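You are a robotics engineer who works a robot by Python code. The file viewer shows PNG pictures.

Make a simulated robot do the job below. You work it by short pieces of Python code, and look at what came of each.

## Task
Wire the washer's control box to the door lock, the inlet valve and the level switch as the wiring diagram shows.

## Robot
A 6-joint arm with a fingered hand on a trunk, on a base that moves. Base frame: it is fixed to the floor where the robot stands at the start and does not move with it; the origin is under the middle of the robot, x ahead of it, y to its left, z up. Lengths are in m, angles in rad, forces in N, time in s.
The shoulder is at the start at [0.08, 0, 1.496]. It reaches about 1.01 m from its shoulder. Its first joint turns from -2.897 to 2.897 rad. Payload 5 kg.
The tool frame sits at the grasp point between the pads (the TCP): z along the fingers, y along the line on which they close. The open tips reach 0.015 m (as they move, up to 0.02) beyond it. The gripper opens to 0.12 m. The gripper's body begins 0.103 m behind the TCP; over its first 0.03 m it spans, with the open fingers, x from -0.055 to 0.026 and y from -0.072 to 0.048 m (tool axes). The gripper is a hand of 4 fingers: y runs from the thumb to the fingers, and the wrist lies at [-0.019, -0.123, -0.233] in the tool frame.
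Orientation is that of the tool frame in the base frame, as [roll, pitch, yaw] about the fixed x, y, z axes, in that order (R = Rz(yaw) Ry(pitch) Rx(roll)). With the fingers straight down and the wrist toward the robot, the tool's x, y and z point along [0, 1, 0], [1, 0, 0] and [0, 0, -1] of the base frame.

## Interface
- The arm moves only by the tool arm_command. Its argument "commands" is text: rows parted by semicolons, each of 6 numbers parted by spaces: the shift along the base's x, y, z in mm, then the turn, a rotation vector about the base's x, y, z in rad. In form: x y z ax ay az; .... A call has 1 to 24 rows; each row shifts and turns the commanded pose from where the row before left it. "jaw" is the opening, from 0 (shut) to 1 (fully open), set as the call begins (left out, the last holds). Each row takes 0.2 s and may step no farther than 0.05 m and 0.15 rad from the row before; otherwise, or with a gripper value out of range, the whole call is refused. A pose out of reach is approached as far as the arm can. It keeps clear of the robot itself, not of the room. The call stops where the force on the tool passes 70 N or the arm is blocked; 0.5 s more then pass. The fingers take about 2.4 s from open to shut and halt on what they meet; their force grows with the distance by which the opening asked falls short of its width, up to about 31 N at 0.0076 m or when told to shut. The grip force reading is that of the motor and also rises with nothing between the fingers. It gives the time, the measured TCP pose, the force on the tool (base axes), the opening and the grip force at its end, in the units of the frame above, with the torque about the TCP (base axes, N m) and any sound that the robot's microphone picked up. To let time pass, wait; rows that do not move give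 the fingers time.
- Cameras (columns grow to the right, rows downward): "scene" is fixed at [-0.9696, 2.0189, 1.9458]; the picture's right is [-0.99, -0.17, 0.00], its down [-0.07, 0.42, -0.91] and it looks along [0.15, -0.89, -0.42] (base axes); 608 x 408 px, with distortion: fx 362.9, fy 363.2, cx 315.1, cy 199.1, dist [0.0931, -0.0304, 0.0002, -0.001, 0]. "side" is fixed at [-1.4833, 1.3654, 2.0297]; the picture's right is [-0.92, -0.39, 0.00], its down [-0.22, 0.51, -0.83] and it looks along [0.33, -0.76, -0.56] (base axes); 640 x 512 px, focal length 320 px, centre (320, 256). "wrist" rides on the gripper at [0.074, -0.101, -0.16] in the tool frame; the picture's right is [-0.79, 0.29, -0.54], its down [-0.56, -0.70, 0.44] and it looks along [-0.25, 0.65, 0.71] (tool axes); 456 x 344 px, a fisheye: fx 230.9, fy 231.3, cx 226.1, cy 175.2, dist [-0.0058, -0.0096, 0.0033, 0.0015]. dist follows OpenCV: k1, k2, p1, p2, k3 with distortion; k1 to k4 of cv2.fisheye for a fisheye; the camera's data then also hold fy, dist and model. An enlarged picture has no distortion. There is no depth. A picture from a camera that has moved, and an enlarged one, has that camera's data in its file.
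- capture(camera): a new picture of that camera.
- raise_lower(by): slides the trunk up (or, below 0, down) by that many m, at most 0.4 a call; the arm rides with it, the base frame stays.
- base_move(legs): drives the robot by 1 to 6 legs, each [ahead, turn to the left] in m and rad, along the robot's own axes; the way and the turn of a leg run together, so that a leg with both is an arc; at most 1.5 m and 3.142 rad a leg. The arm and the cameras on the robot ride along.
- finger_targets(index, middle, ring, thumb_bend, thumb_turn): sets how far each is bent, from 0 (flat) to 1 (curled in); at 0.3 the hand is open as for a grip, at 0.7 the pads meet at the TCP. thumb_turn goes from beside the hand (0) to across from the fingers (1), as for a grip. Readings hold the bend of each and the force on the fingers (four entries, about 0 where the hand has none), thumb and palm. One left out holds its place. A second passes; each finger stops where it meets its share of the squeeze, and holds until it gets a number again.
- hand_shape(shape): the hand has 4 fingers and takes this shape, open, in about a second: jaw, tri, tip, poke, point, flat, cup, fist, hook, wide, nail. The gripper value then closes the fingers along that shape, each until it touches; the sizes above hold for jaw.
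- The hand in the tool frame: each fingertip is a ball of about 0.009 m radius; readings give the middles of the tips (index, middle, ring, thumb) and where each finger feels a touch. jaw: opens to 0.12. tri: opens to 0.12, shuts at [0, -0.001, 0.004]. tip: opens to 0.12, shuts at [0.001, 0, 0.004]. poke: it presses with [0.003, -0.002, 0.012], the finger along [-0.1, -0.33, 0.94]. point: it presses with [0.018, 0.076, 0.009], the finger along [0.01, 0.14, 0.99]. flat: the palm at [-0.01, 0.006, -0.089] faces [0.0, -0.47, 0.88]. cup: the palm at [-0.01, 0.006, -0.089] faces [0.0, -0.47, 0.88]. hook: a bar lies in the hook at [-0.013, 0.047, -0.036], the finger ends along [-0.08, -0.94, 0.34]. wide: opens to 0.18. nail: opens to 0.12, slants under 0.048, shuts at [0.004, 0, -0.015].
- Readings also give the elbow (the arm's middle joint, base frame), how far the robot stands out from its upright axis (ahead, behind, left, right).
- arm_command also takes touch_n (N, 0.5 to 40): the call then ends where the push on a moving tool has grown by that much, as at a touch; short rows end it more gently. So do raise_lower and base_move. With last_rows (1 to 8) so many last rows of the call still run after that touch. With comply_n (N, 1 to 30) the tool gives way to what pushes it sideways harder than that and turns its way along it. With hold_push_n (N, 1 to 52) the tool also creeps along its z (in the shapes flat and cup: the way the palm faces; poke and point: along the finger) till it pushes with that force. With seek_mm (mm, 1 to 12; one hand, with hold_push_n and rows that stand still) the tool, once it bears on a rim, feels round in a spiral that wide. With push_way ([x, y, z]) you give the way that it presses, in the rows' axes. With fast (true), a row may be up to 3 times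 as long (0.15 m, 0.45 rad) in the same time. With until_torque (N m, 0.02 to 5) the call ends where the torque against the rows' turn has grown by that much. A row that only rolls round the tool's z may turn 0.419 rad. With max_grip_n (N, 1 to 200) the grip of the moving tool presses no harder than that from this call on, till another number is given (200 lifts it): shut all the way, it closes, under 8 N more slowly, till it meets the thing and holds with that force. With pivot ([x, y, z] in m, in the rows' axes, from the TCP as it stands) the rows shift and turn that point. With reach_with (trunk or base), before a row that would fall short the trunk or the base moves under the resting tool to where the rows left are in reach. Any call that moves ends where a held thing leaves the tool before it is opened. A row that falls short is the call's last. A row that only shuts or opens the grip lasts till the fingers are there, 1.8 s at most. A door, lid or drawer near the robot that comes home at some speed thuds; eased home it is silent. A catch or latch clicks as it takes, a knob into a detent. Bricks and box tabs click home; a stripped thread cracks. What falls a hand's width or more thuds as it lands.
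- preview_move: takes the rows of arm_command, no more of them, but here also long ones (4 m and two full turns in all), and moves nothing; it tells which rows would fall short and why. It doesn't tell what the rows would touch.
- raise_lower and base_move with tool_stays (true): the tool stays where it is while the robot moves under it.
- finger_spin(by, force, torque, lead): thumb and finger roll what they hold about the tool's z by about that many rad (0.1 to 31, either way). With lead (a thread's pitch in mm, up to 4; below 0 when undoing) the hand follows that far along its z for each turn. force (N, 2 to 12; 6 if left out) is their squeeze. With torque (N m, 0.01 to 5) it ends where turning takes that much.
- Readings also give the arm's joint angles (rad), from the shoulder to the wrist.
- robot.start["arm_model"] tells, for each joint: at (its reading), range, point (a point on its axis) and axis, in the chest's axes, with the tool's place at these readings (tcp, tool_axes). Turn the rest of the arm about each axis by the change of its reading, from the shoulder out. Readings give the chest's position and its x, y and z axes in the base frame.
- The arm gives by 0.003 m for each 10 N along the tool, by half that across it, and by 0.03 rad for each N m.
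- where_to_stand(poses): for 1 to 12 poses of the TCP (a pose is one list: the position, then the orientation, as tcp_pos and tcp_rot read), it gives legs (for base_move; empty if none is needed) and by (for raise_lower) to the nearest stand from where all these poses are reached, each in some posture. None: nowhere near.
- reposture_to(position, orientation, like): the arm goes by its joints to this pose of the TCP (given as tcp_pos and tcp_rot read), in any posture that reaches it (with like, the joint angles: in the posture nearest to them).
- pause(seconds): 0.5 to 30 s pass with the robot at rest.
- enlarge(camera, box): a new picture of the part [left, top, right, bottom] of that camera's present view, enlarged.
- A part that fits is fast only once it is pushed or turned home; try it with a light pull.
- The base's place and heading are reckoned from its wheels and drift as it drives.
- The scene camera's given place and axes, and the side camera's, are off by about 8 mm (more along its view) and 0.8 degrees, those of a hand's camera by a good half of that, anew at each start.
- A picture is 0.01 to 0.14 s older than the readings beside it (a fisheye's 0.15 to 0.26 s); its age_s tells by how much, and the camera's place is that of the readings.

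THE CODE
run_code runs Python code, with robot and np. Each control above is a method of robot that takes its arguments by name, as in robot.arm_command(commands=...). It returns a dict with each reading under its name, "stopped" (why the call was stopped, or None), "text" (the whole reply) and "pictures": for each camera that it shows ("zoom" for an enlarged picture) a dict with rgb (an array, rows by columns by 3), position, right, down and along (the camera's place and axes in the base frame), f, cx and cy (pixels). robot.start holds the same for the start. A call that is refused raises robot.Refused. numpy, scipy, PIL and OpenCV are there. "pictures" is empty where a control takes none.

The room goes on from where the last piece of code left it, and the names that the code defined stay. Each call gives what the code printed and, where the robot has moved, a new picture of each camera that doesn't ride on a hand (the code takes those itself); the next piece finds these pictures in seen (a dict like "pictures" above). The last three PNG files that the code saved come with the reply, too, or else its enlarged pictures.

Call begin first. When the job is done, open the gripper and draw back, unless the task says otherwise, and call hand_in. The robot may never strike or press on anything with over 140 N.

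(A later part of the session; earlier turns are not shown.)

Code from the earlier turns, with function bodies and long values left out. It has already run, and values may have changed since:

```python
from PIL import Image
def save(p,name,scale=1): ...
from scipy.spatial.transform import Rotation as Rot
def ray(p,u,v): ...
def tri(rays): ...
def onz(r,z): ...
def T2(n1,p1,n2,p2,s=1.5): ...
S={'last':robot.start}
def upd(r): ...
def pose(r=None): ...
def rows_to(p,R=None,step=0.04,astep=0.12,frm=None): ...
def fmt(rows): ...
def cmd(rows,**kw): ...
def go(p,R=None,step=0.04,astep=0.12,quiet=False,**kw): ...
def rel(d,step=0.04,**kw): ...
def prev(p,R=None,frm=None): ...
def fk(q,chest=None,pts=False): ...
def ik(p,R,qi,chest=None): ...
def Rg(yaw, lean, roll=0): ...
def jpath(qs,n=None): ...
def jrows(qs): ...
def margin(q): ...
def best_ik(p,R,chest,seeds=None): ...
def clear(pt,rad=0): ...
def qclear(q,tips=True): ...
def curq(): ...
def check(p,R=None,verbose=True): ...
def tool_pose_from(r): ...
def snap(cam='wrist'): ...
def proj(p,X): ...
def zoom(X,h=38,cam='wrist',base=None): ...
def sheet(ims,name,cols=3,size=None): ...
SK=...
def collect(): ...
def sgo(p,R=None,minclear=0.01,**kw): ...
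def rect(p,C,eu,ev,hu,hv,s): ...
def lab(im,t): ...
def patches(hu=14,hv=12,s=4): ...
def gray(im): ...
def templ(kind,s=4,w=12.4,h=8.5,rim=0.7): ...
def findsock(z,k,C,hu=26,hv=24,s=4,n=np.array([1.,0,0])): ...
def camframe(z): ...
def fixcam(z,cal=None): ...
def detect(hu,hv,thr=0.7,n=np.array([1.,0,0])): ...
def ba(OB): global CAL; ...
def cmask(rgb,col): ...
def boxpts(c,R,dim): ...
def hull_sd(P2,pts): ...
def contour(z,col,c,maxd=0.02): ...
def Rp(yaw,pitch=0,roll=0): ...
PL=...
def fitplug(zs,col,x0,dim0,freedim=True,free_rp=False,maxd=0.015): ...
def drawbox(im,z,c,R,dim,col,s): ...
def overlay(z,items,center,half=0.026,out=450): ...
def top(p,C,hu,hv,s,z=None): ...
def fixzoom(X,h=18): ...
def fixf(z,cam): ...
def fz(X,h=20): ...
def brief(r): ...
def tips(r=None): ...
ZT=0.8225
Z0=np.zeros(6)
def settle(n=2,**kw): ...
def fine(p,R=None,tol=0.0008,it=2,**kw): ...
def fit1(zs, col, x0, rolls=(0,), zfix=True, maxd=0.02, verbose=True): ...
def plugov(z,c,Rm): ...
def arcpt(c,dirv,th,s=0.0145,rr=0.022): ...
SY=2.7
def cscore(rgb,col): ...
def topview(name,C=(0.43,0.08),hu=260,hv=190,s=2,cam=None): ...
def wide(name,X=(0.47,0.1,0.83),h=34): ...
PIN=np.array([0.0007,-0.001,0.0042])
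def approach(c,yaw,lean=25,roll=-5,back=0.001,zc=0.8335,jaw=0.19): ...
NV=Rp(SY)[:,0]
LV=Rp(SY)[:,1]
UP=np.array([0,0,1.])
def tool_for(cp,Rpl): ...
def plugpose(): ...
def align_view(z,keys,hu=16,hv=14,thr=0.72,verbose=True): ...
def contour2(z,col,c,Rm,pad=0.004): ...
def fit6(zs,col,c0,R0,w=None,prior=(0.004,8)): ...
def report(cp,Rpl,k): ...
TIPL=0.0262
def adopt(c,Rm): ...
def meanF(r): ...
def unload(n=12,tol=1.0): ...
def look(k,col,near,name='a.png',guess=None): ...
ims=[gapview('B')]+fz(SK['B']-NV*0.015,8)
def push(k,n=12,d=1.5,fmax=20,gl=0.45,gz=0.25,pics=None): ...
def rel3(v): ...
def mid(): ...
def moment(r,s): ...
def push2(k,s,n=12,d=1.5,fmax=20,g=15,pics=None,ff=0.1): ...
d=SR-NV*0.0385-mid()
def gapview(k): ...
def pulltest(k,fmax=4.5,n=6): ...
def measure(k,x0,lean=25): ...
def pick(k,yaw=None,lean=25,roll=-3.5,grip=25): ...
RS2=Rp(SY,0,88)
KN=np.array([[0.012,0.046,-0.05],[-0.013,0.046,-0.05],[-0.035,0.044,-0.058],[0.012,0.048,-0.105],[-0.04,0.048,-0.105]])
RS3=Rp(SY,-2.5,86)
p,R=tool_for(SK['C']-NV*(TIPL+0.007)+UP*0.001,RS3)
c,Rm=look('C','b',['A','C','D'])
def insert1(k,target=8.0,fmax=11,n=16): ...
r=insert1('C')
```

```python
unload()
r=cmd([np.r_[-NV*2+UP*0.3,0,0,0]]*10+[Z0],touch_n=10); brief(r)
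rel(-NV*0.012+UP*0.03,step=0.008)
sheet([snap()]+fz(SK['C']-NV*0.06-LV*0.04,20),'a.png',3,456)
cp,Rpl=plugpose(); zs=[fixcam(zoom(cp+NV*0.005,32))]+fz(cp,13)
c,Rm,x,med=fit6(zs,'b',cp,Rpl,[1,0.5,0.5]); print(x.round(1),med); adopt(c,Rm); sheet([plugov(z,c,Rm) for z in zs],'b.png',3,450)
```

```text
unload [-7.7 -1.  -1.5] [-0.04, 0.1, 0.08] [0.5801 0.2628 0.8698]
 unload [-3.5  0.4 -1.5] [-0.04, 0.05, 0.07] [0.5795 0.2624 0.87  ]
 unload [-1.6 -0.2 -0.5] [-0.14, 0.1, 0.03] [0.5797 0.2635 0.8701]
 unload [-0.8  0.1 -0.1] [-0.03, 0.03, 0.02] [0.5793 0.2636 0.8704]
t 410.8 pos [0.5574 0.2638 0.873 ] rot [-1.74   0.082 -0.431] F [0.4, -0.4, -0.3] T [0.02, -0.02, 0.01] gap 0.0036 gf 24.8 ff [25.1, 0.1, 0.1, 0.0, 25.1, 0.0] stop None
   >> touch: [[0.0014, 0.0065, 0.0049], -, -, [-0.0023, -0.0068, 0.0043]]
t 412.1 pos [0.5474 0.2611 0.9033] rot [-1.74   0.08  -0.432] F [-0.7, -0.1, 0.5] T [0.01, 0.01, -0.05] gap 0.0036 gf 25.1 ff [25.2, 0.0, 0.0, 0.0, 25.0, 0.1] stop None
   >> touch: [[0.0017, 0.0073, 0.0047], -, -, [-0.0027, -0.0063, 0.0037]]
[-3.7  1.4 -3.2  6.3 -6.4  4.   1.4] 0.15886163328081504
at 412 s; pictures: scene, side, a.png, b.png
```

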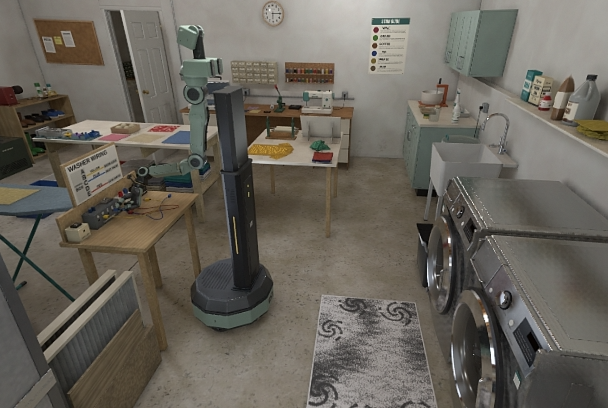

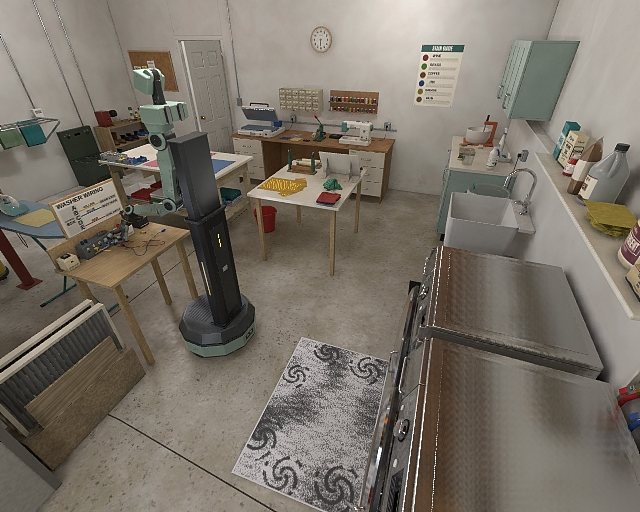

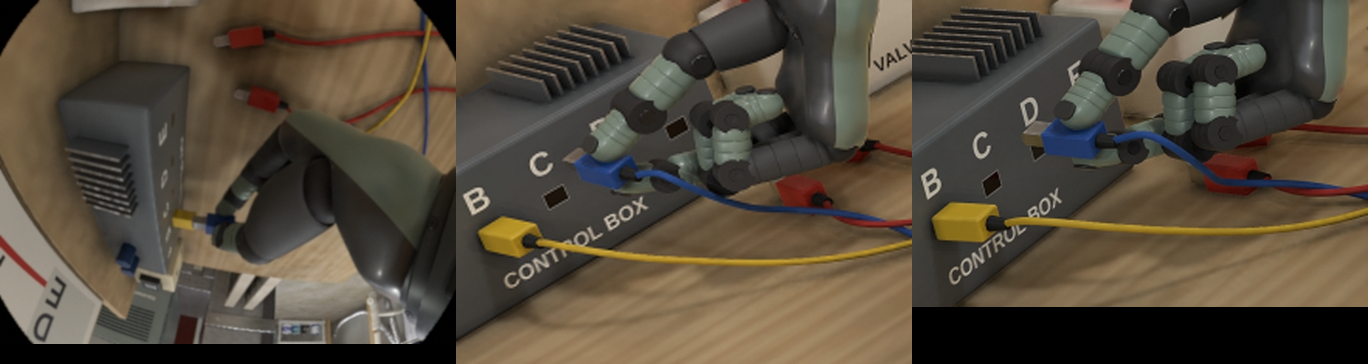

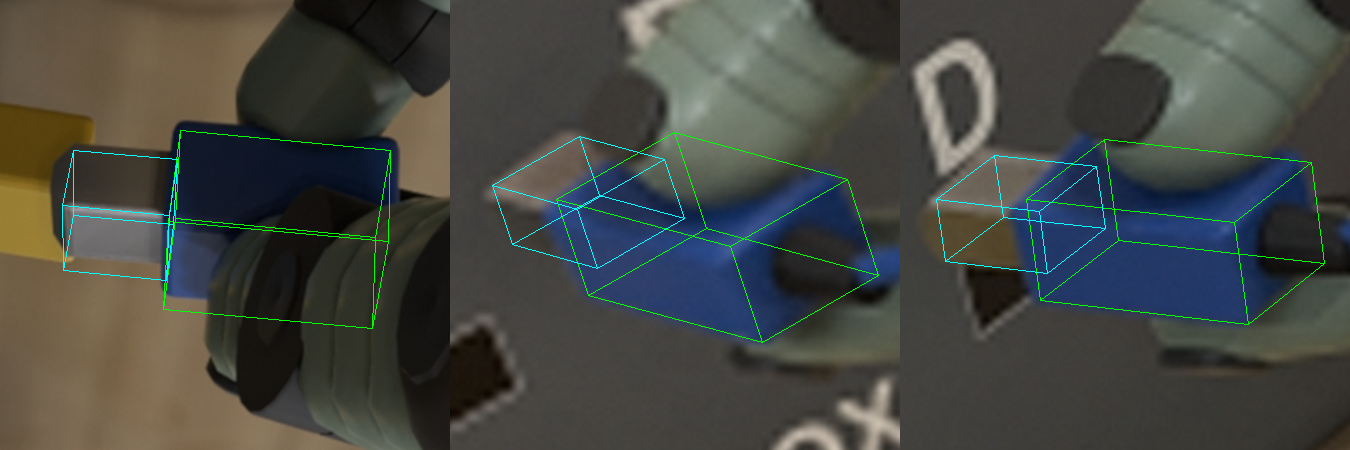

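```python
def place(p,R,jaw=0.19,lift=0.045):
    p=np.array([p[0],p[1],0.852]); go(p,R,step=0.008,astep=0.06,quiet=True)
    r=rel([0,0,-0.017],step=0.0015,touch_n=2.5)
    r=settle(4,jaw=jaw); brief(r)
    rel([-0.004,0,lift],step=0.008)
sgo([0.535,0.25,0.905],Rg(8,25,40),minclear=-0.03,step=0.015,astep=0.08)
sgo([0.54,0.25,0.885],Rg(8,25,0),minclear=-0.03,step=0.015,astep=0.08)
print(plugpose()[0],Rot.from_matrix(plugpose()[1]).as_euler('xyz',degrees=True))
place([0.545,0.25],Rg(8,25,0))
sgo([0.53,0.22,0.96],Rg(30,20,0),minclear=-0.01)
sgo([0.52,0.05,1.0],Rg(100,0,0)); 
def overview():
    sgo([0.54,0.07,1.05],Rg(160,-5,0)); settle(3)
    f=fixcam(snap()); Image.fromarray(top(f,(0.44,0.12),300,190,2)).save('c.png'); wide('a.png',(0.45,0.13,0.83),42)
overview()
```

```text
t 414.6 pos [0.5355 0.252  0.9041] rot [-2.397 -0.327 -0.149] F [0.2, -0.2, -0.3] T [0.02, -0.02, 0.0] gap 0.0036 gf 25.4 ff [25.1, 0.0, 0.0, 0.0, 25.0, 0.0] stop None
   >> touch: [[0.0012, 0.0071, 0.0048], -, -, [-0.0017, -0.0071, 0.0041]]
t 416.7 pos [0.5391 0.2496 0.886 ] rot [ 3.141 -0.438  0.142] F [0.1, 0.1, -0.3] T [0.03, 0.02, 0.02] gap 0.0036 gf 25.1 ff [25.0, 0.0, 0.0, 0.1, 25.2, 0.0] stop None
   >> touch: [[0.0013, 0.0072, 0.005], -, -, [-0.0022, -0.0066, 0.0047]]
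[0.5391 0.2492 0.8746] [ 9.3127  4.6599 21.8317]
t 421.0 pos [0.5447 0.2502 0.8397] rot [-3.141 -0.438  0.141] F [0.0, 0.5, 0.2] T [-0.03, -0.01, -0.03] gap 0.0036 gf 25.0 ff [25.4, 0.1, 0.0, 0.0, 25.5, 0.0] stop stopped in row 11: the force on the tool changed by as much as was asked; the commanded pose now lies on the row's line, as far along as the tool got
   >> touch: [[0.0012, 0.0067, 0.0051], -, -, [-0.0019, -0.0074, 0.0038]] | stopped in row 11: the force on the tool changed by as much as was asked; the commanded pose now lies on the row's line, as far along as the tool got
t 423.0 pos [0.5455 0.2505 0.839 ] rot [-3.14  -0.436  0.137] F [0.6, -0.1, -1.3] T [0.01, 0.02, -0.01] gap 0.0221 gf 0.1 ff [0.1, 0.0, 0.0, 0.0, 0.0, 0.0] stop None
   >> mean force: [0.06, -0.12, 0.14]
t 424.6 pos [0.5402 0.2504 0.8826] rot [-3.14  -0.436  0.137] F [-1.1, -0.6, -0.3] T [0.01, 0.01, 0.05] gap 0.0221 gf 0.1 ff [0.1, 0.0, 0.0, 0.0, 0.0, 0.0] stop None
t 426.0 pos [0.5311 0.2199 0.9626] rot [ 3.141 -0.346  0.523] F [-0.5, 0.5, -0.7] T [0.0, -0.01, -0.01] gap 0.0221 gf 0.0 ff [0.0, 0.1, 0.0, 0.0, 0.0, 0.0] stop None
t 428.6 pos [0.5209 0.0495 0.9996] rot [ 3.135 -0.001  1.751] F [-0.4, 0.4, -0.5] T [0.01, -0.04, -0.01] gap 0.0222 gf 0.0 ff [0.0, 0.1, 0.1, 0.0, 0.1, 0.0] stop None
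t 430.8 pos [0.5398 0.0717 1.0495] rot [-3.137  0.087  2.786] F [0.2, 0.8, -0.1] T [0.0, -0.01, 0.02] gap 0.0222 gf 0.0 ff [0.0, 0.0, 0.0, 0.0, 0.0, 0.0] stop None
at 432 s; pictures: scene, side, c.png, a.png
```

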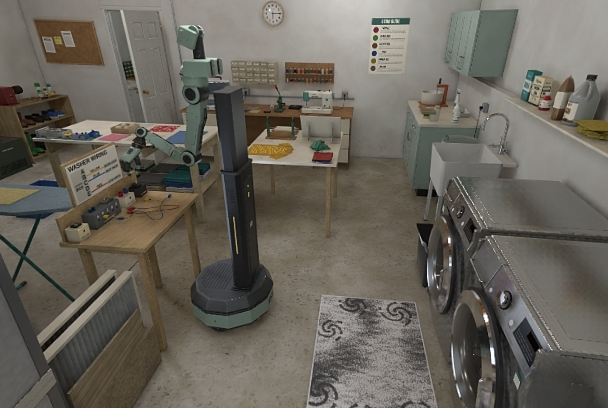

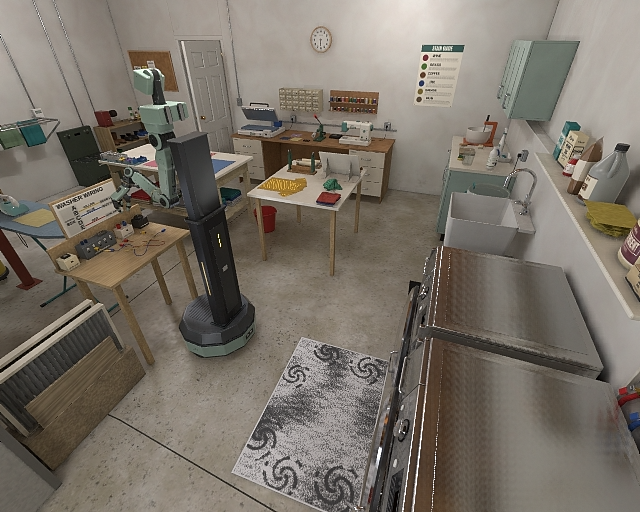

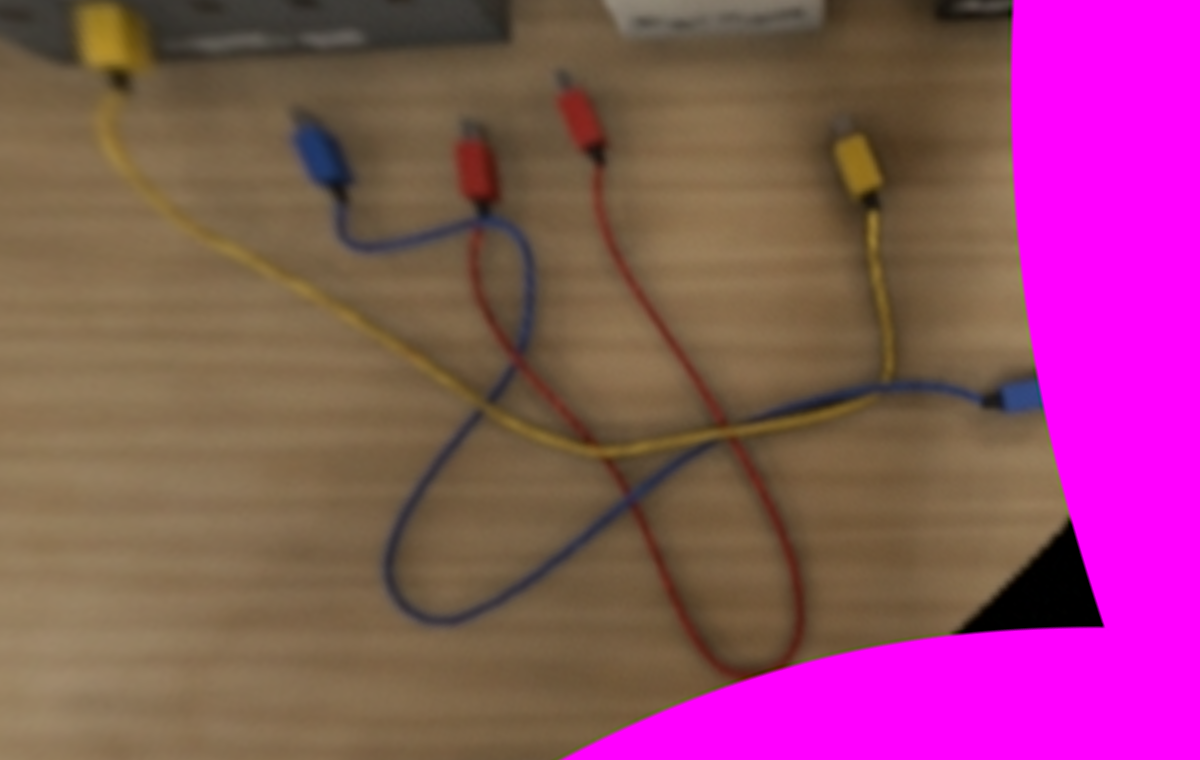

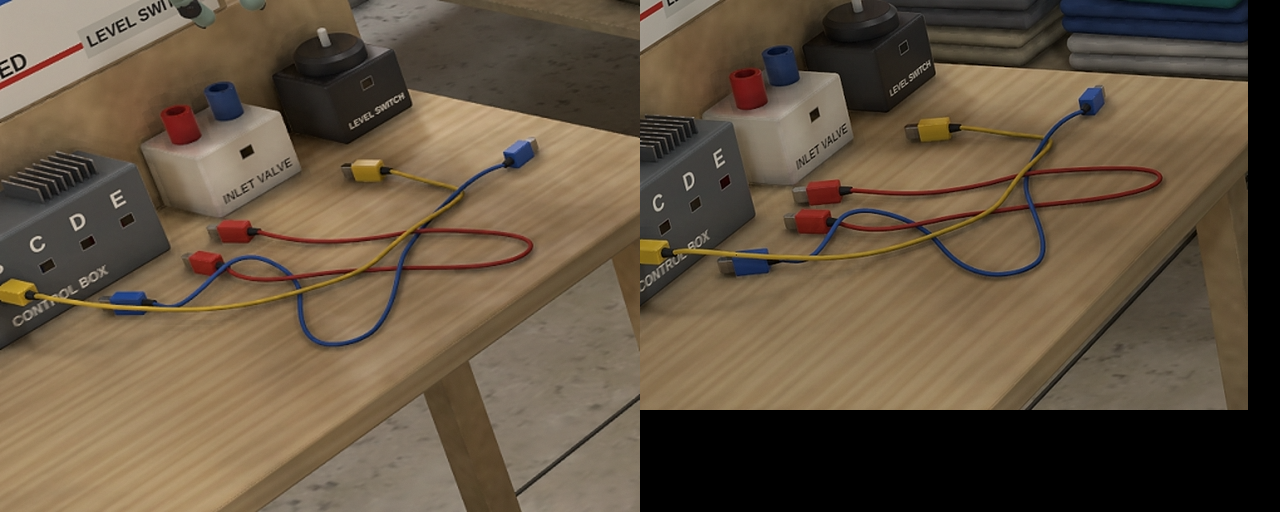

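```python
sgo([0.52,-0.03,0.98],Rg(110,-8,0))
sgo([0.5,-0.05,0.93],Rg(102,-10,0)); settle(3,jaw=0.19)
z=fixcam(zoom(PL['b2'][:3],30)); o=fit1([z],'b',PL['b2'],(0,),maxd=0.012); PL['b2']=o[2]
c=np.array([o[2][0],o[2][1],0.8335]); R=Rg(-79+180,-12)
sgo(c-R@PIN+[0,0,0.03],R,minclear=-0.02)
fine(c-R@PIN+[0,0,0.018],R)
d=(c-R@PIN)[2]-pose()[0][2]; r=rel([0,0,d],step=0.003,touch_n=4); r=settle(2); brief(r); print(tips()[[0,3]])
ims=[zoom(c,30)]
r=settle(4,jaw=0,max_grip_n=15); r=settle(2); brief(r); print(r['fingertips'])
r=rel([0,0.003,0.03],step=0.006)
ims+=[zoom(mid(),30)]+fz(mid(),12); sheet(ims,'a.png',2,456)
```

```text
t 433.6 pos [ 0.5184 -0.0309  0.9817] rot [-3.141  0.138  1.922] F [-0.5, -0.6, -0.1] T [-0.02, -0.02, 0.0] gap 0.0222 gf 0.1 ff [0.1, 0.0, 0.1, 0.0, 0.0, 0.0] stop None
t 434.4 pos [ 0.501  -0.0524  0.9278] rot [3.141 0.181 1.781] F [-0.2, -0.2, -0.5] T [0.02, 0.02, 0.02] gap 0.0222 gf 0.1 ff [0.0, 0.1, 0.0, 0.0, 0.0, 0.0] stop None
 roll 0 cost 8.7 [  0.4325  -0.0916   0.8312 -81.3954] med 0.33 1
Traceback (most recent call last):
  File "code74", line 6, in <module>
    sgo(c-R@PIN+[0,0,0.03],R,minclear=-0.02)
    ~~~^^^^^^^^^^^^^^^^^^^^^^^^^^^^^^^^^^^^^
  File "code15", line 8, in sgo
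    if not t.startswith('every row'): raise Exception(t)
                                      ^^^^^^^^^^^^^^^^^^
Exception: would fall short: row 2 (row 2: the arm would meet the robot's body; short by 0.028 m and 0.017 rad; the last pose is in reach with the trunk moved by -0.2 m; with reach_with the robot looks for a place from which the rows are in reach)
fingertips at the last pose, as now bent (base frame): [[0.454, -0.085, 0.863], [0.429, -0.089, 0.925], [0.43, -0.109, 0.939], [0.412, -0.094, 0.864]]
at 435 s; pictures: scene, side, 1001_zoom.png
```

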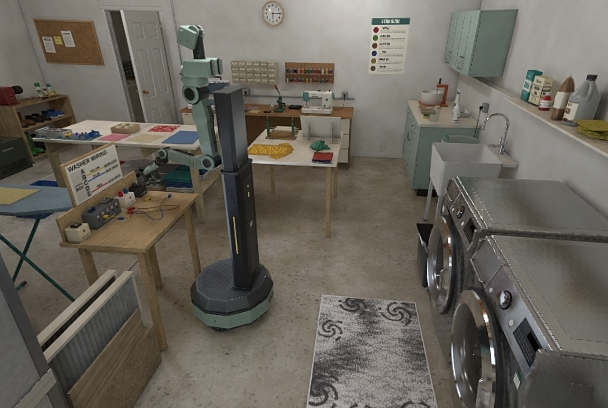

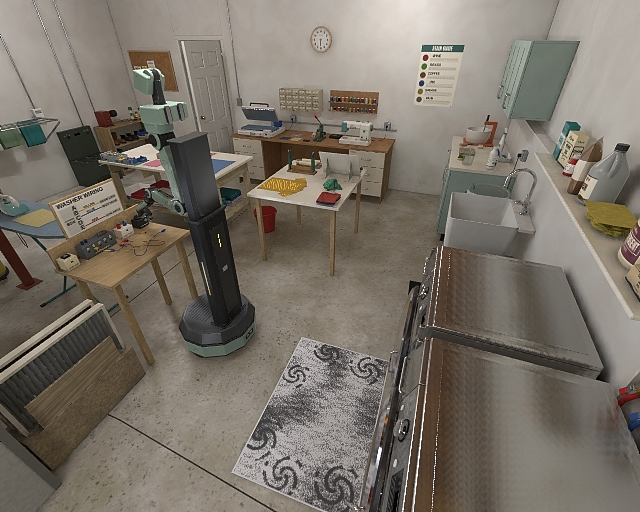

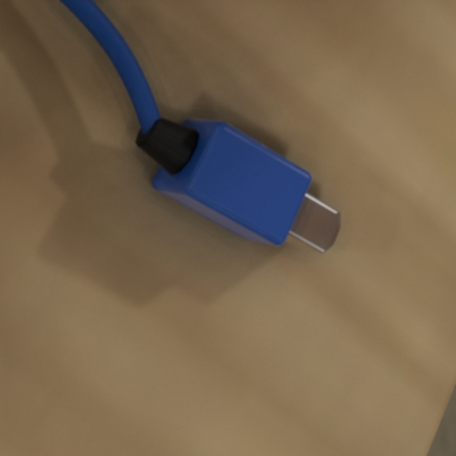

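```python
for lean,roll in [(0,0),(0,5),(0,-5),(8,0),(8,5),(-5,5)]:
    R=Rg(101,lean,roll); q,e=ik(c-R@PIN+[0,0,0.03],R,curq()); 
    print(lean,roll,fk(q,None,True)[2][3].round(3),robot.preview_move(commands=fmt(rows_to(c-R@PIN+[0,0,0.03],R,0.06,0.2)+[np.r_[0,0,-30,0,0,0]]))['text'][:60])
```

```text
0 0 [0.023 0.033 1.154] every row is in reach
fingertips at the last pose, as now be
0 5 [0.035 0.024 1.152] every row is in reach
fingertips at the last pose, as now be
0 -5 [0.015 0.043 1.156] every row is in reach
fingertips at the last pose, as now be
8 0 [0.045 0.025 1.151] every row is in reach
fingertips at the last pose, as now be
8 5 [0.055 0.016 1.149] every row is in reach
fingertips at the last pose, as now be
-5 5 [0.023 0.026 1.153] every row is in reach
fingertips at the last pose, as now be
at 435 s; pictures: scene, side
```

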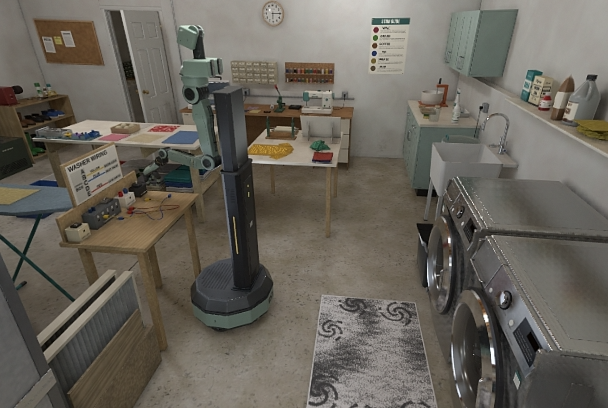

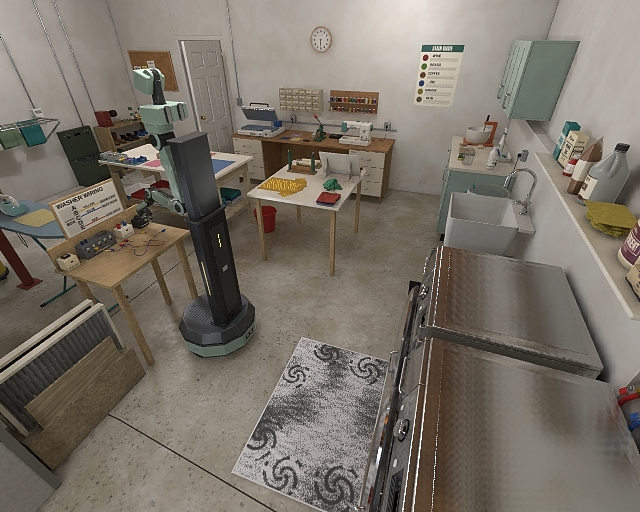

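```python
c=np.array([0.4325,-0.093,0.8335]); R=Rg(101,0)
sgo(c-R@PIN+[0,0,0.03],R,minclear=-0.02)
fine(c-R@PIN+[0,0,0.018],R)
d=(c-R@PIN)[2]-pose()[0][2]; r=rel([0,0,d],step=0.003,touch_n=4); r=settle(2); brief(r); print(tips()[[0,3]])
ims=[zoom(c,30)]
r=settle(4,jaw=0,max_grip_n=15); r=settle(2); brief(r); print(r['fingertips'])
r=rel([0.003,0.003,0.03],step=0.006)
ims+=[zoom(mid(),30)]+fz(mid(),12); sheet(ims,'a.png',2,456)
```

```text
t 436.1 pos [ 0.4348 -0.0918  0.8686] rot [-3.141 -0.002  1.76 ] F [0.9, -0.5, -0.3] T [-0.06, 0.03, 0.02] gap 0.0222 gf 0.1 ff [0.1, 0.0, 0.0, 0.0, 0.0, 0.0] stop None
t 438.1 pos [ 0.4339 -0.0932  0.8569] rot [ 3.138 -0.002  1.758] F [-0.3, 0.4, -1.0] T [0.0, 0.0, -0.03] gap 0.0222 gf 0.0 ff [0.0, 0.1, 0.0, 0.0, 0.0, 0.0] stop None
   >> mean force: [-0.46, -0.01, -0.2]
t 440.0 pos [ 0.433  -0.0927  0.8368] rot [ 3.138 -0.002  1.758] F [-0.6, -0.8, -0.2] T [0.0, 0.02, -0.03] gap 0.0222 gf 0.1 ff [0.0, 0.1, 0.0, 0.0, 0.0, 0.1] stop None
t 440.6 pos [ 0.4329 -0.0926  0.8366] rot [ 3.138 -0.002  1.758] F [-0.6, 0.2, 0.3] T [0.01, 0.01, 0.0] gap 0.0222 gf 0.0 ff [0.0, 0.0, 0.1, 0.0, 0.1, 0.0] stop None
   >> mean force: [-0.08, 0.36, 0.07]
[[ 0.4532 -0.0876  0.8316]
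 [ 0.411  -0.096   0.833 ]]
t 443.0 pos [ 0.4329 -0.0926  0.8366] rot [ 3.138 -0.002  1.758] F [0.4, -0.3, 0.0] T [0.04, 0.03, 0.03] gap 0.0107 gf 15.2 ff [13.3, 0.1, 0.0, 0.1, 13.2, 0.0] stop None
   >> mean force: [-0.35, 0.26, 0.06] | touch: [[0.0018, 0.0068, 0.0039], -, -, [-0.0001, -0.0062, 0.0028]]
[[0.0024, 0.0131, 0.0043], [-0.011, -0.0033, -0.0693], [-0.0319, -0.0045, -0.0779], [0.0, -0.0145, 0.004]]
t 444.5 pos [ 0.4375 -0.092   0.8675] rot [3.138 0.    1.758] F [0.0, 0.6, -1.0] T [-0.02, 0.0, -0.02] gap 0.0107 gf 15.3 ff [13.4, 0.0, 0.0, 0.1, 13.3, 0.0] stop None
   >> touch: [[0.0022, 0.007, 0.0046], -, -, [0.0001, -0.0076, 0.0029]]
at 445 s; pictures: scene, side, a.png
```

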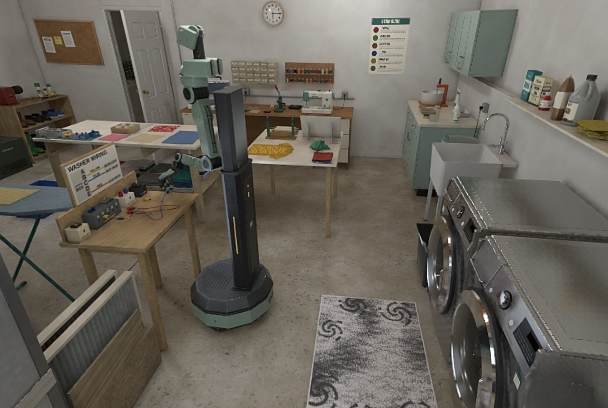

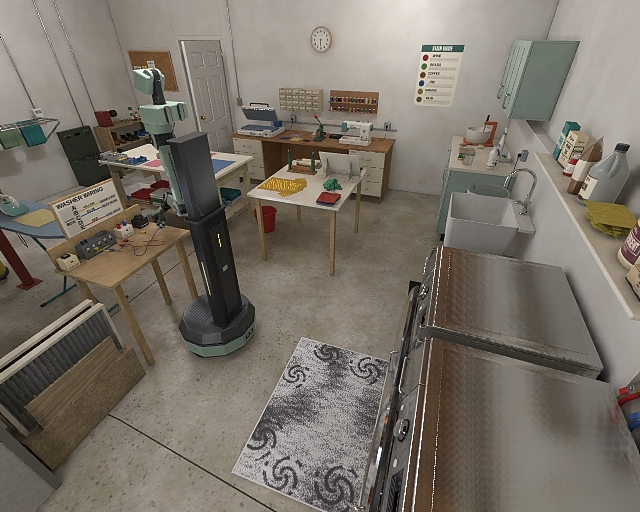

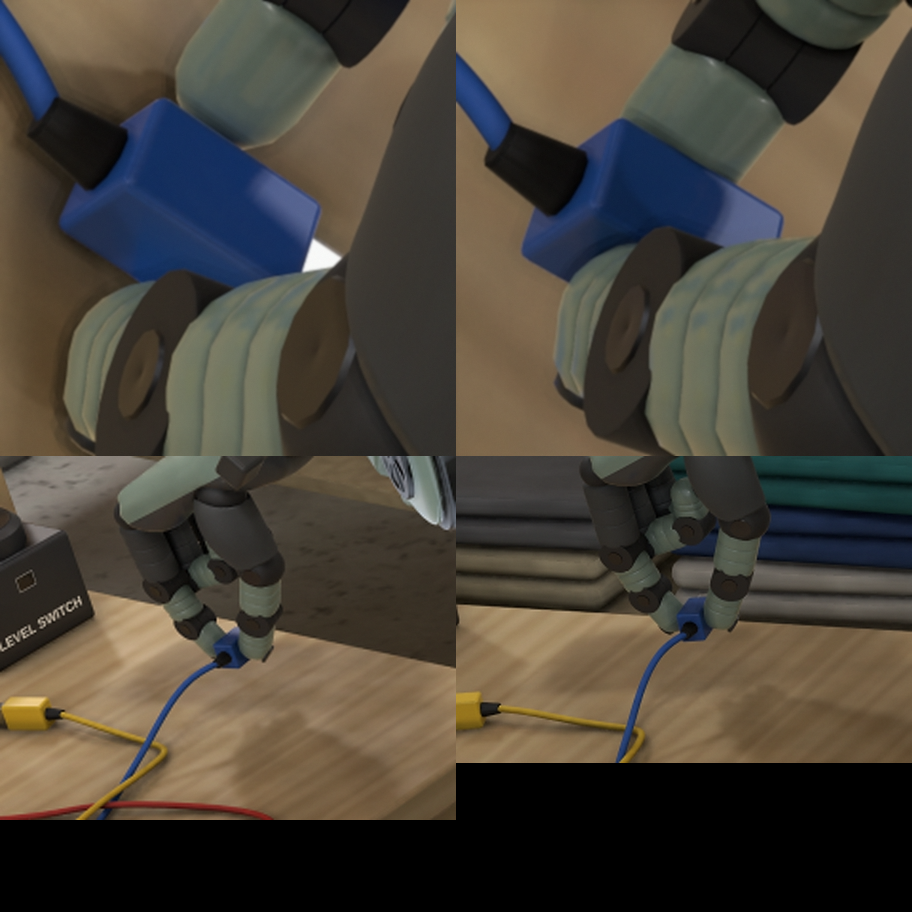

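```python
for p,yaw,lean in [([0.485,-0.06,0.872],-58,-3),([0.52,-0.01,0.874],-35,-6),([0.535,0.045,0.865],-12,-8)]:
    sgo(p,Rg(yaw+180,lean),minclear=-0.025,step=0.015,astep=0.08)
settle(2); wide('a.png',(0.48,0.05,0.83),26); save(snap(),'b.png',2)
```

```text
t 446.4 pos [ 0.4843 -0.0598  0.8737] rot [3.137 0.052 2.129] F [1.0, -0.8, 0.2] T [0.02, -0.05, -0.03] gap 0.0108 gf 14.7 ff [13.3, 0.1, 0.0, 0.0, 13.4, 0.1] stop None
   >> touch: [[0.0022, 0.0071, 0.0038], -, -, [0.0002, -0.007, 0.0032]]
t 448.1 pos [ 0.52   -0.0103  0.871 ] rot [-3.138  0.103  2.535] F [-0.5, -0.9, 0.4] T [-0.03, -0.02, 0.0] gap 0.0108 gf 15.4 ff [13.3, 0.0, 0.1, 0.1, 13.3, 0.0] stop None
   >> touch: [[0.0017, 0.0068, 0.004], -, -, [0.0002, -0.0067, 0.0028]]
t 449.8 pos [0.5363 0.0459 0.8671] rot [3.138 0.144 2.929] F [0.7, -0.1, -0.4] T [0.0, 0.05, 0.01] gap 0.0108 gf 15.0 ff [13.3, 0.1, 0.0, 0.0, 13.3, 0.1] stop None
   >> touch: [[0.0013, 0.0068, 0.0033], -, -, [0.0016, -0.0067, 0.0036]]
at 450 s; pictures: scene, side, a.png, b.png
```

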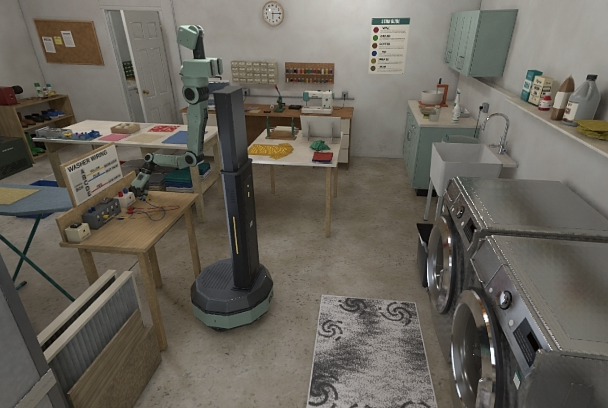

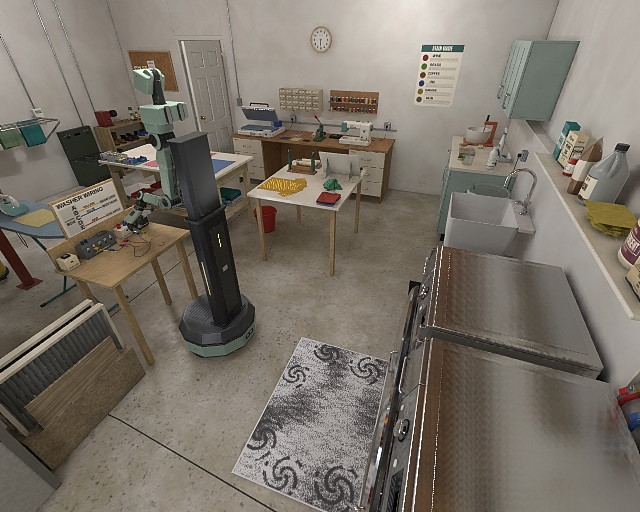

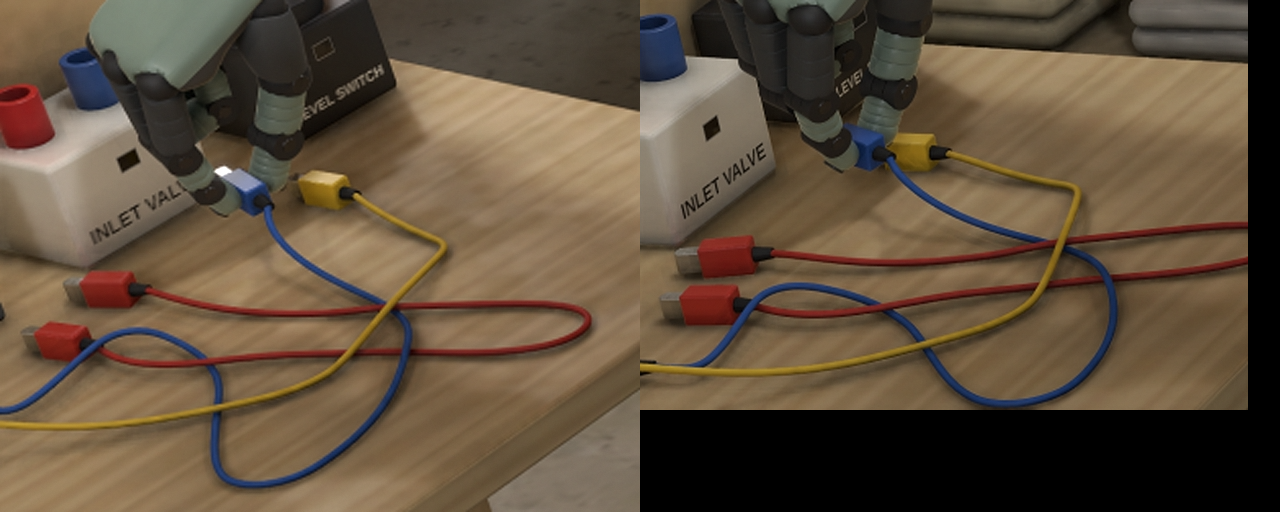

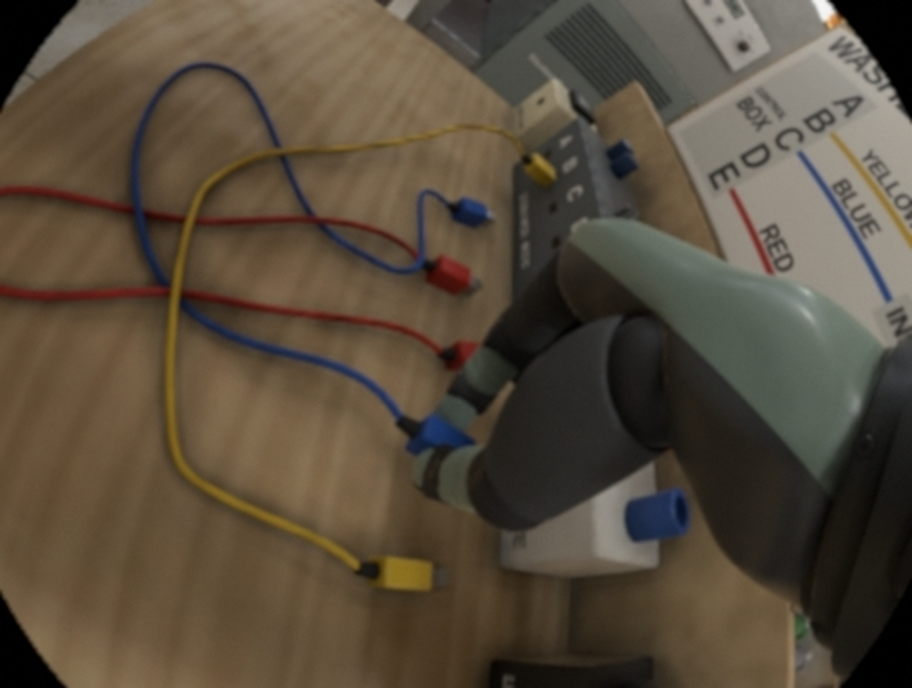

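```python
place([0.537,0.043],Rg(168,-5))
sgo([0.52,0.04,0.95],Rg(150,-8,0),minclear=-0.015)
sgo([0.53,0.03,0.98],Rg(85,0,0))
o=measure('y2',PL['y2'])
```

```text
t 454.6 pos [0.5357 0.0449 0.8354] rot [3.141 0.088 2.93 ] F [0.2, 0.0, 1.9] T [0.03, 0.01, 0.0] gap 0.0108 gf 15.4 ff [13.9, 0.0, 0.0, 0.1, 13.4, 0.0] stop stopped in row 12: the force on the tool changed by as much as was asked; the commanded pose now lies on the row's line, as far along as the tool got
   >> touch: [[0.0026, 0.0062, 0.0037], -, -, [0.0007, -0.0068, 0.0026]] | stopped in row 12: the force on the tool changed by as much as was asked; the commanded pose now lies on the row's line, as far along as the tool got
t 456.7 pos [0.5357 0.0448 0.835 ] rot [3.141 0.088 2.93 ] F [0.1, 0.0, -0.7] T [0.02, 0.0, 0.0] gap 0.0265 gf 0.1 ff [0.0, 0.0, 0.0, 0.0, 0.0, 0.1] stop None
   >> mean force: [0.25, -0.02, 0.72]
t 458.3 pos [0.5303 0.0444 0.8812] rot [3.141 0.09  2.93 ] F [-0.4, 0.3, 0.7] T [-0.01, -0.01, 0.0] gap 0.0261 gf 0.1 ff [0.0, 0.1, 0.0, 0.1, 0.1, 0.0] stop None
t 459.5 pos [0.5212 0.0372 0.95  ] rot [3.138 0.137 2.622] F [-1.1, 0.4, -0.1] T [-0.01, 0.01, 0.02] gap 0.0261 gf 0.0 ff [0.1, 0.0, 0.1, 0.0, 0.0, 0.0] stop None
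t 462.1 pos [0.5301 0.0324 0.9798] rot [-3.136 -0.002  1.483] F [-0.5, -0.4, -0.3] T [0.0, 0.01, -0.02] gap 0.0261 gf 0.1 ff [0.0, 0.0, 0.1, 0.0, 0.0, 0.0] stop None
 roll 0 cost 8.1 [ 0.5427 -0.0102  0.8312  6.6133] med 0.43 1
 roll 0 cost 4.8 [ 0.5435 -0.0103  0.8312  7.4441] med 0.24 1
 roll 0 cost 13.4 [ 0.5433 -0.0103  0.8312  7.0831] med 0.38 2
 roll 90 cost 23.6 [ 0.5442 -0.0113  0.8296  7.2346] med 0.69 2
at 467 s; pictures: scene, side, m.png
```

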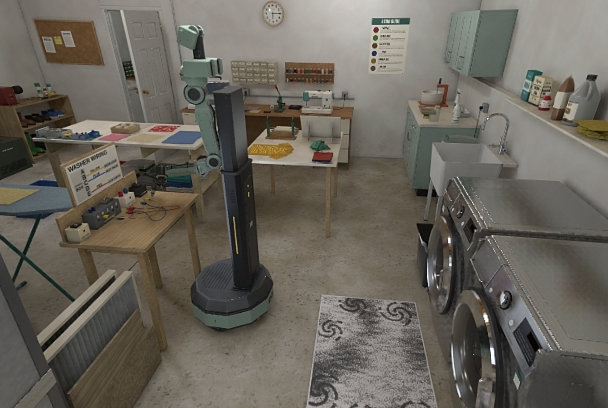

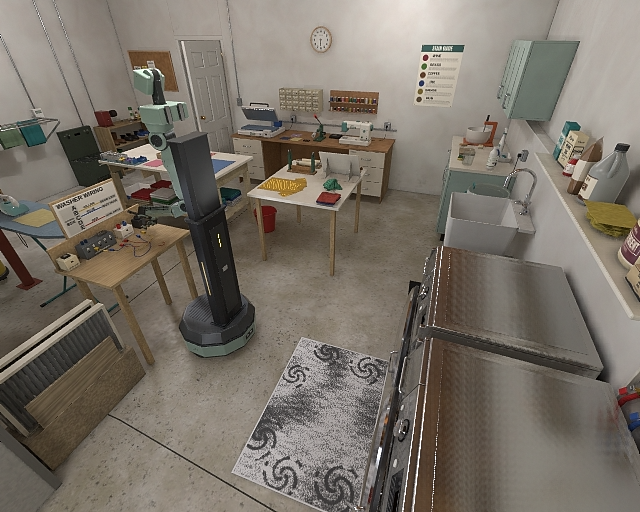

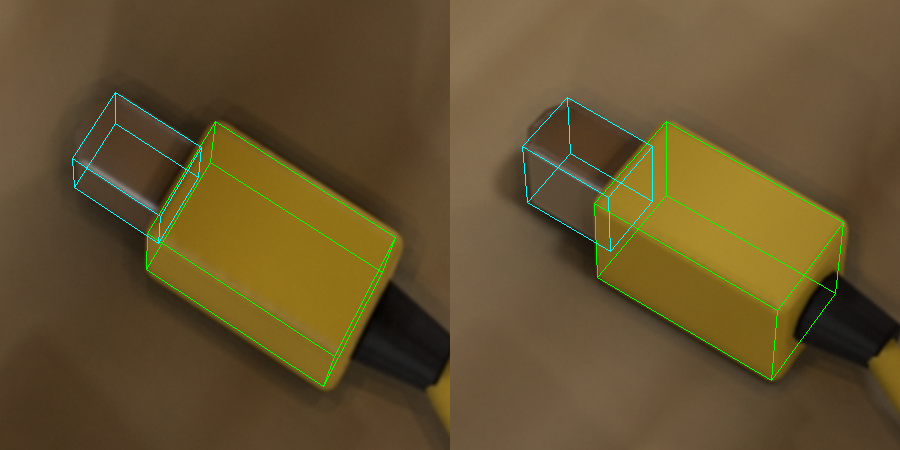

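```python
def pick(k,yaw=None,lean=25,roll=-3.5,grip=25,low=True):
    yaw=PL[k][3] if yaw is None else yaw
    c=approach(PL[k],yaw-4,lean,roll,back=0.001,zc=0.8340)
    if low:
        for i in range(5):
            r=S['last']
            if max(r['finger forces'])>0.4 or mid()[2]<0.8305: break
            r=cmd([np.r_[0,0,-0.8,0,0,0],Z0,Z0])
        print('low',mid(),r['finger forces'])
        if max(r['finger forces'])>0.4: cmd([np.r_[0,0,0.5,0,0,0],Z0])
    ims=[zoom(c,32)]
    r=settle(4,jaw=0,max_grip_n=grip); r=settle(3); brief(r); print(r['fingertips'],tips()[[0,3]].ravel())
    t=tips(); ax=t[3]-t[0]; yw=np.degrees(np.arctan2(-ax[0],ax[1])); L=Rp(yw)[:,1]
    cc=np.array(PL[k][:3]); cc=cc+L*((mid()-cc)@L); print('pinch yaw',round(yw,1),'plug yaw',yaw,'offset',rel3(mid()-cc))
    adopt(cc,Rp((yw*2+yaw)/3)); ims.append(zoom(c,32))
    r=rel(-Rp(yaw)[:,0]*0.003+UP*0.03,step=0.006); settle(2)
    z=fixcam(zoom(plugpose()[0]+NV*0.005,32)); ims.append(plugov(z,*plugpose())); ims+=fz(plugpose()[0],12)
    sheet(ims,'a.png',3,450)
pick('y2')
```

```text
t 471.0 pos [ 0.5405 -0.0108  0.8548] rot [ 3.076 -0.439  0.088] F [0.2, -0.1, 0.4] T [-0.01, -0.01, -0.02] gap 0.0261 gf 0.0 ff [0.1, 0.1, 0.0, 0.0, 0.0, 0.1] stop None
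   >> mean force: [-0.03, -0.17, 0.16]
t 473.4 pos [ 0.5416 -0.0105  0.8378] rot [ 3.076 -0.439  0.088] F [0.1, 0.3, -0.2] T [0.0, -0.03, 0.0] gap 0.0261 gf 0.0 ff [0.0, 0.0, 0.1, 0.1, 0.0, 0.0] stop None
   >> mean force: [-0.23, -0.38, 0.07]
tips [ 0.5457 -0.0318  0.8352  0.542   0.0107  0.834 ] want [ 0.5423 -0.0103  0.834 ]
low [ 0.5427 -0.0111  0.8342] [0.1, 0.0, 0.0, 0.0, 2.9, 0.0]
t 478.2 pos [ 0.5415 -0.0103  0.8368] rot [ 3.073 -0.442  0.09 ] F [-0.3, -0.5, 1.8] T [-0.02, 0.02, -0.01] gap 0.0109 gf 11.4 ff [10.8, 0.0, 0.1, 0.0, 12.4, 0.1] stop None
   >> mean force: [-0.25, -0.21, 1.61] | touch: [[0.0021, 0.0082, 0.0041], -, -, [0.0001, -0.0068, 0.005]]
[[0.0022, 0.0143, 0.0052], [-0.0111, -0.0033, -0.0699], [-0.0325, -0.0049, -0.0784], [-0.0003, -0.0132, 0.0037]] [ 0.5466 -0.0245  0.8339  0.542   0.0027  0.8325]
pinch yaw 9.5 plug yaw 7.083107295927908 offset [0.8 0.1 2. ]
t 479.8 pos [ 0.5363 -0.0107  0.867 ] rot [ 3.073 -0.442  0.09 ] F [-0.4, -0.4, -0.5] T [-0.03, -0.01, -0.02] gap 0.0109 gf 11.0 ff [10.6, 0.0, 0.0, 0.1, 10.6, 0.0] stop None
   >> touch: [[0.0018, 0.0086, 0.0041], -, -, [0.0014, -0.0063, 0.0032]]
at 480 s; pictures: scene, side, a.png
```

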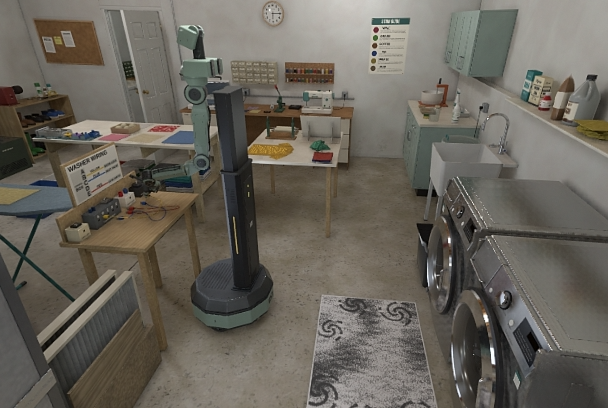

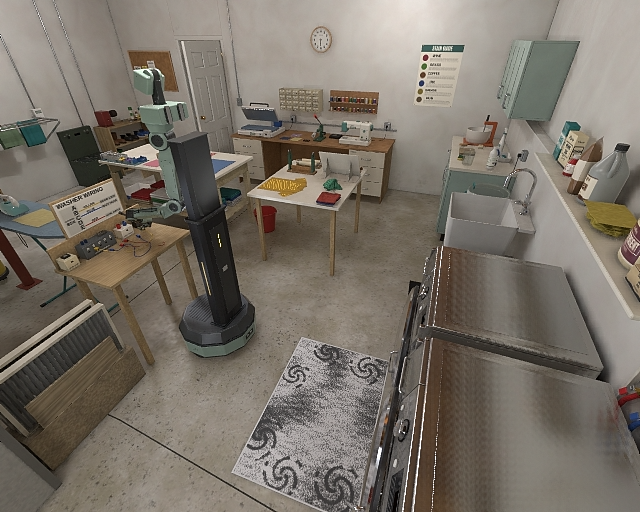

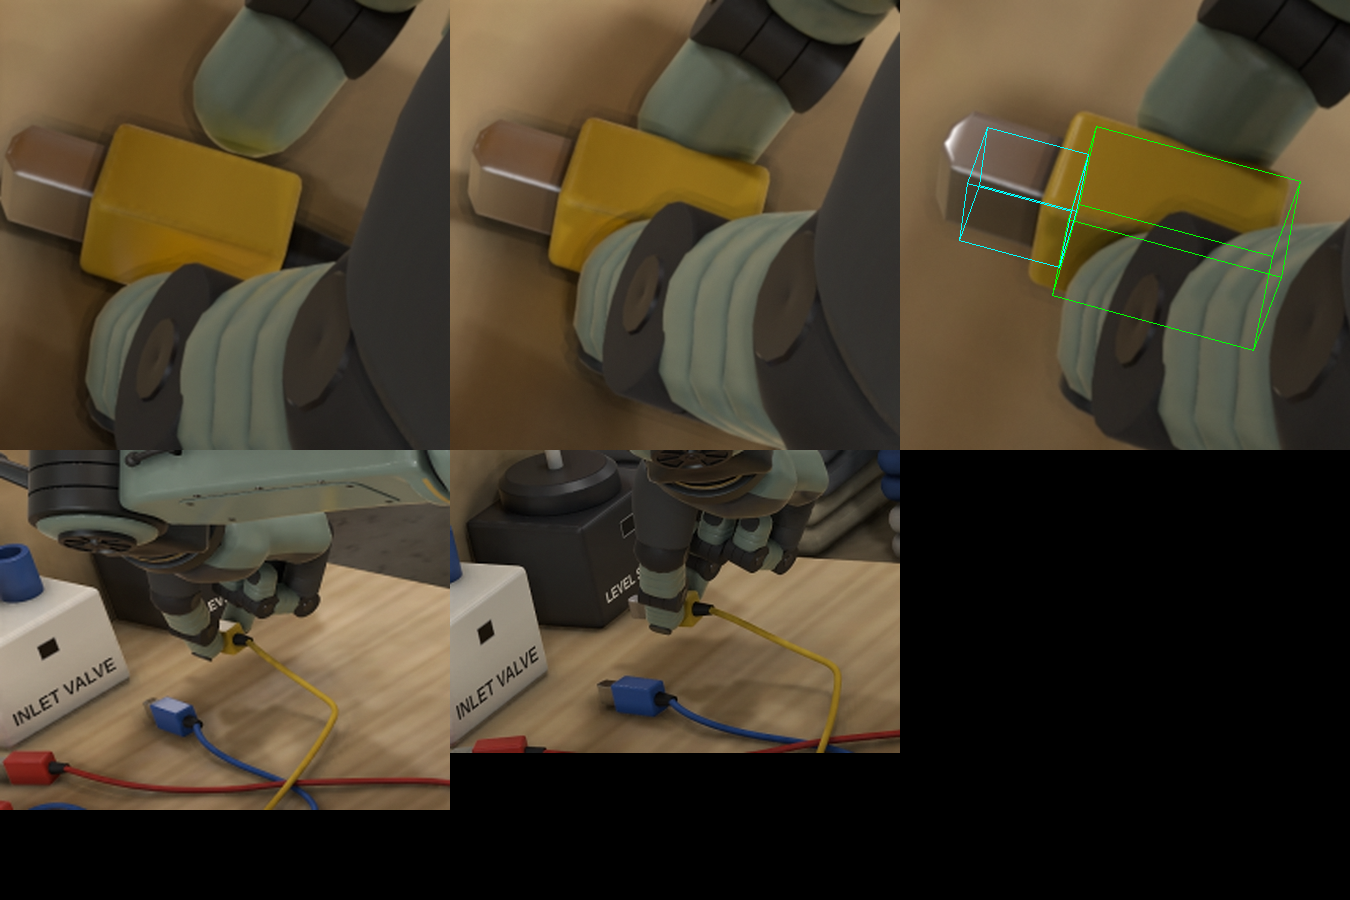

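```python
r=settle(4,jaw=0,max_grip_n=26); r=settle(2); brief(r); print(r['fingertips'])
for p,R in [([0.51,0.02,0.92],Rg(15,22,0)),([0.49,0.15,0.96],Rg(30,20,15)),([0.46,0.3,0.96],Rg(30,20,35)),([0.41,0.42,0.94],Rg(30,20,50))]:
    sgo(p,R,minclear=-0.01,step=0.02,astep=0.08)
wide('a.png',(0.43,0.25,0.85),45)
for p,R in [([0.36,0.52,0.92],Rg(30,20,55)),([0.33,0.56,0.92],Rg(40,20,55))]:
    print(robot.preview_move(commands=fmt(rows_to(p,R,0.06,0.2)))['text'][:100]); check(p,R)
```

```text
t 481.7 pos [ 0.5365 -0.0107  0.8668] rot [ 3.073 -0.442  0.09 ] F [0.4, 0.1, 0.3] T [0.0, -0.01, 0.03] gap 0.0109 gf 11.7 ff [10.5, 0.1, 0.1, 0.0, 10.6, 0.0] stop None
   >> mean force: [0.03, -0.18, -0.18] | touch: [[0.0023, 0.0085, 0.0044], -, -, [0.0009, -0.0056, 0.0045]]
[[0.0022, 0.0143, 0.0052], [-0.0111, -0.0033, -0.0699], [-0.0325, -0.0049, -0.0784], [0.0013, -0.0128, 0.0033]]
t 483.1 pos [0.511  0.0195 0.92  ] rot [-3.142 -0.382  0.259] F [-0.4, 0.0, -0.6] T [0.02, 0.0, 0.02] gap 0.0086 gf 12.1 ff [10.2, 0.0, 0.0, 0.0, 10.1, 0.0] stop None
   >> touch: [[0.0023, 0.0079, 0.0054], -, -, [0.0014, -0.0057, 0.0041]]
t 485.2 pos [0.4889 0.1494 0.9605] rot [-2.865 -0.336  0.435] F [-0.7, -0.1, 0.7] T [0.01, -0.01, 0.06] gap 0.0091 gf 11.5 ff [10.8, 0.0, 0.0, 0.0, 10.7, 0.0] stop None
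   >> touch: [[0.0023, 0.0079, 0.0057], -, -, [0.0007, -0.0061, 0.0035]]
t 487.4 pos [0.4619 0.3031 0.9609] rot [-2.502 -0.285  0.311] F [-0.5, 0.5, -0.1] T [0.03, 0.01, -0.01] gap 0.0093 gf 11.5 ff [11.0, 0.0, 0.0, 0.0, 10.9, 0.1] stop None
   >> touch: [[0.0023, 0.0087, 0.0043], -, -, [0.0007, -0.0067, 0.0049]]
t 489.1 pos [0.4096 0.4171 0.9378] rot [-2.24  -0.22   0.253] F [-0.2, -0.1, -0.2] T [0.01, 0.01, -0.02] gap 0.01 gf 12.0 ff [11.3, 0.0, 0.0, 0.1, 11.1, 0.1] stop None
   >> touch: [[0.002, 0.0075, 0.0049], -, -, [0.0005, -0.0058, 0.004]]
every row is in reach
fingertips at the last pose, as now bent (base frame): [[0.365, 0.518, 0.906],
check err 0.0000 margin 0.64 clear 0.036 elbow x 0.13 [-0.99  0.19  0.    1.43  0.12 -1.24  2.28]
every row is in reach
fingertips at the last pose, as now bent (base frame): [[0.336, 0.558, 0.906],
check err 0.0000 margin 0.62 clear 0.036 elbow x 0.13 [-1.05  0.26  0.    1.33  0.17 -1.23  2.15]
at 489 s; pictures: scene, side, a.png
```

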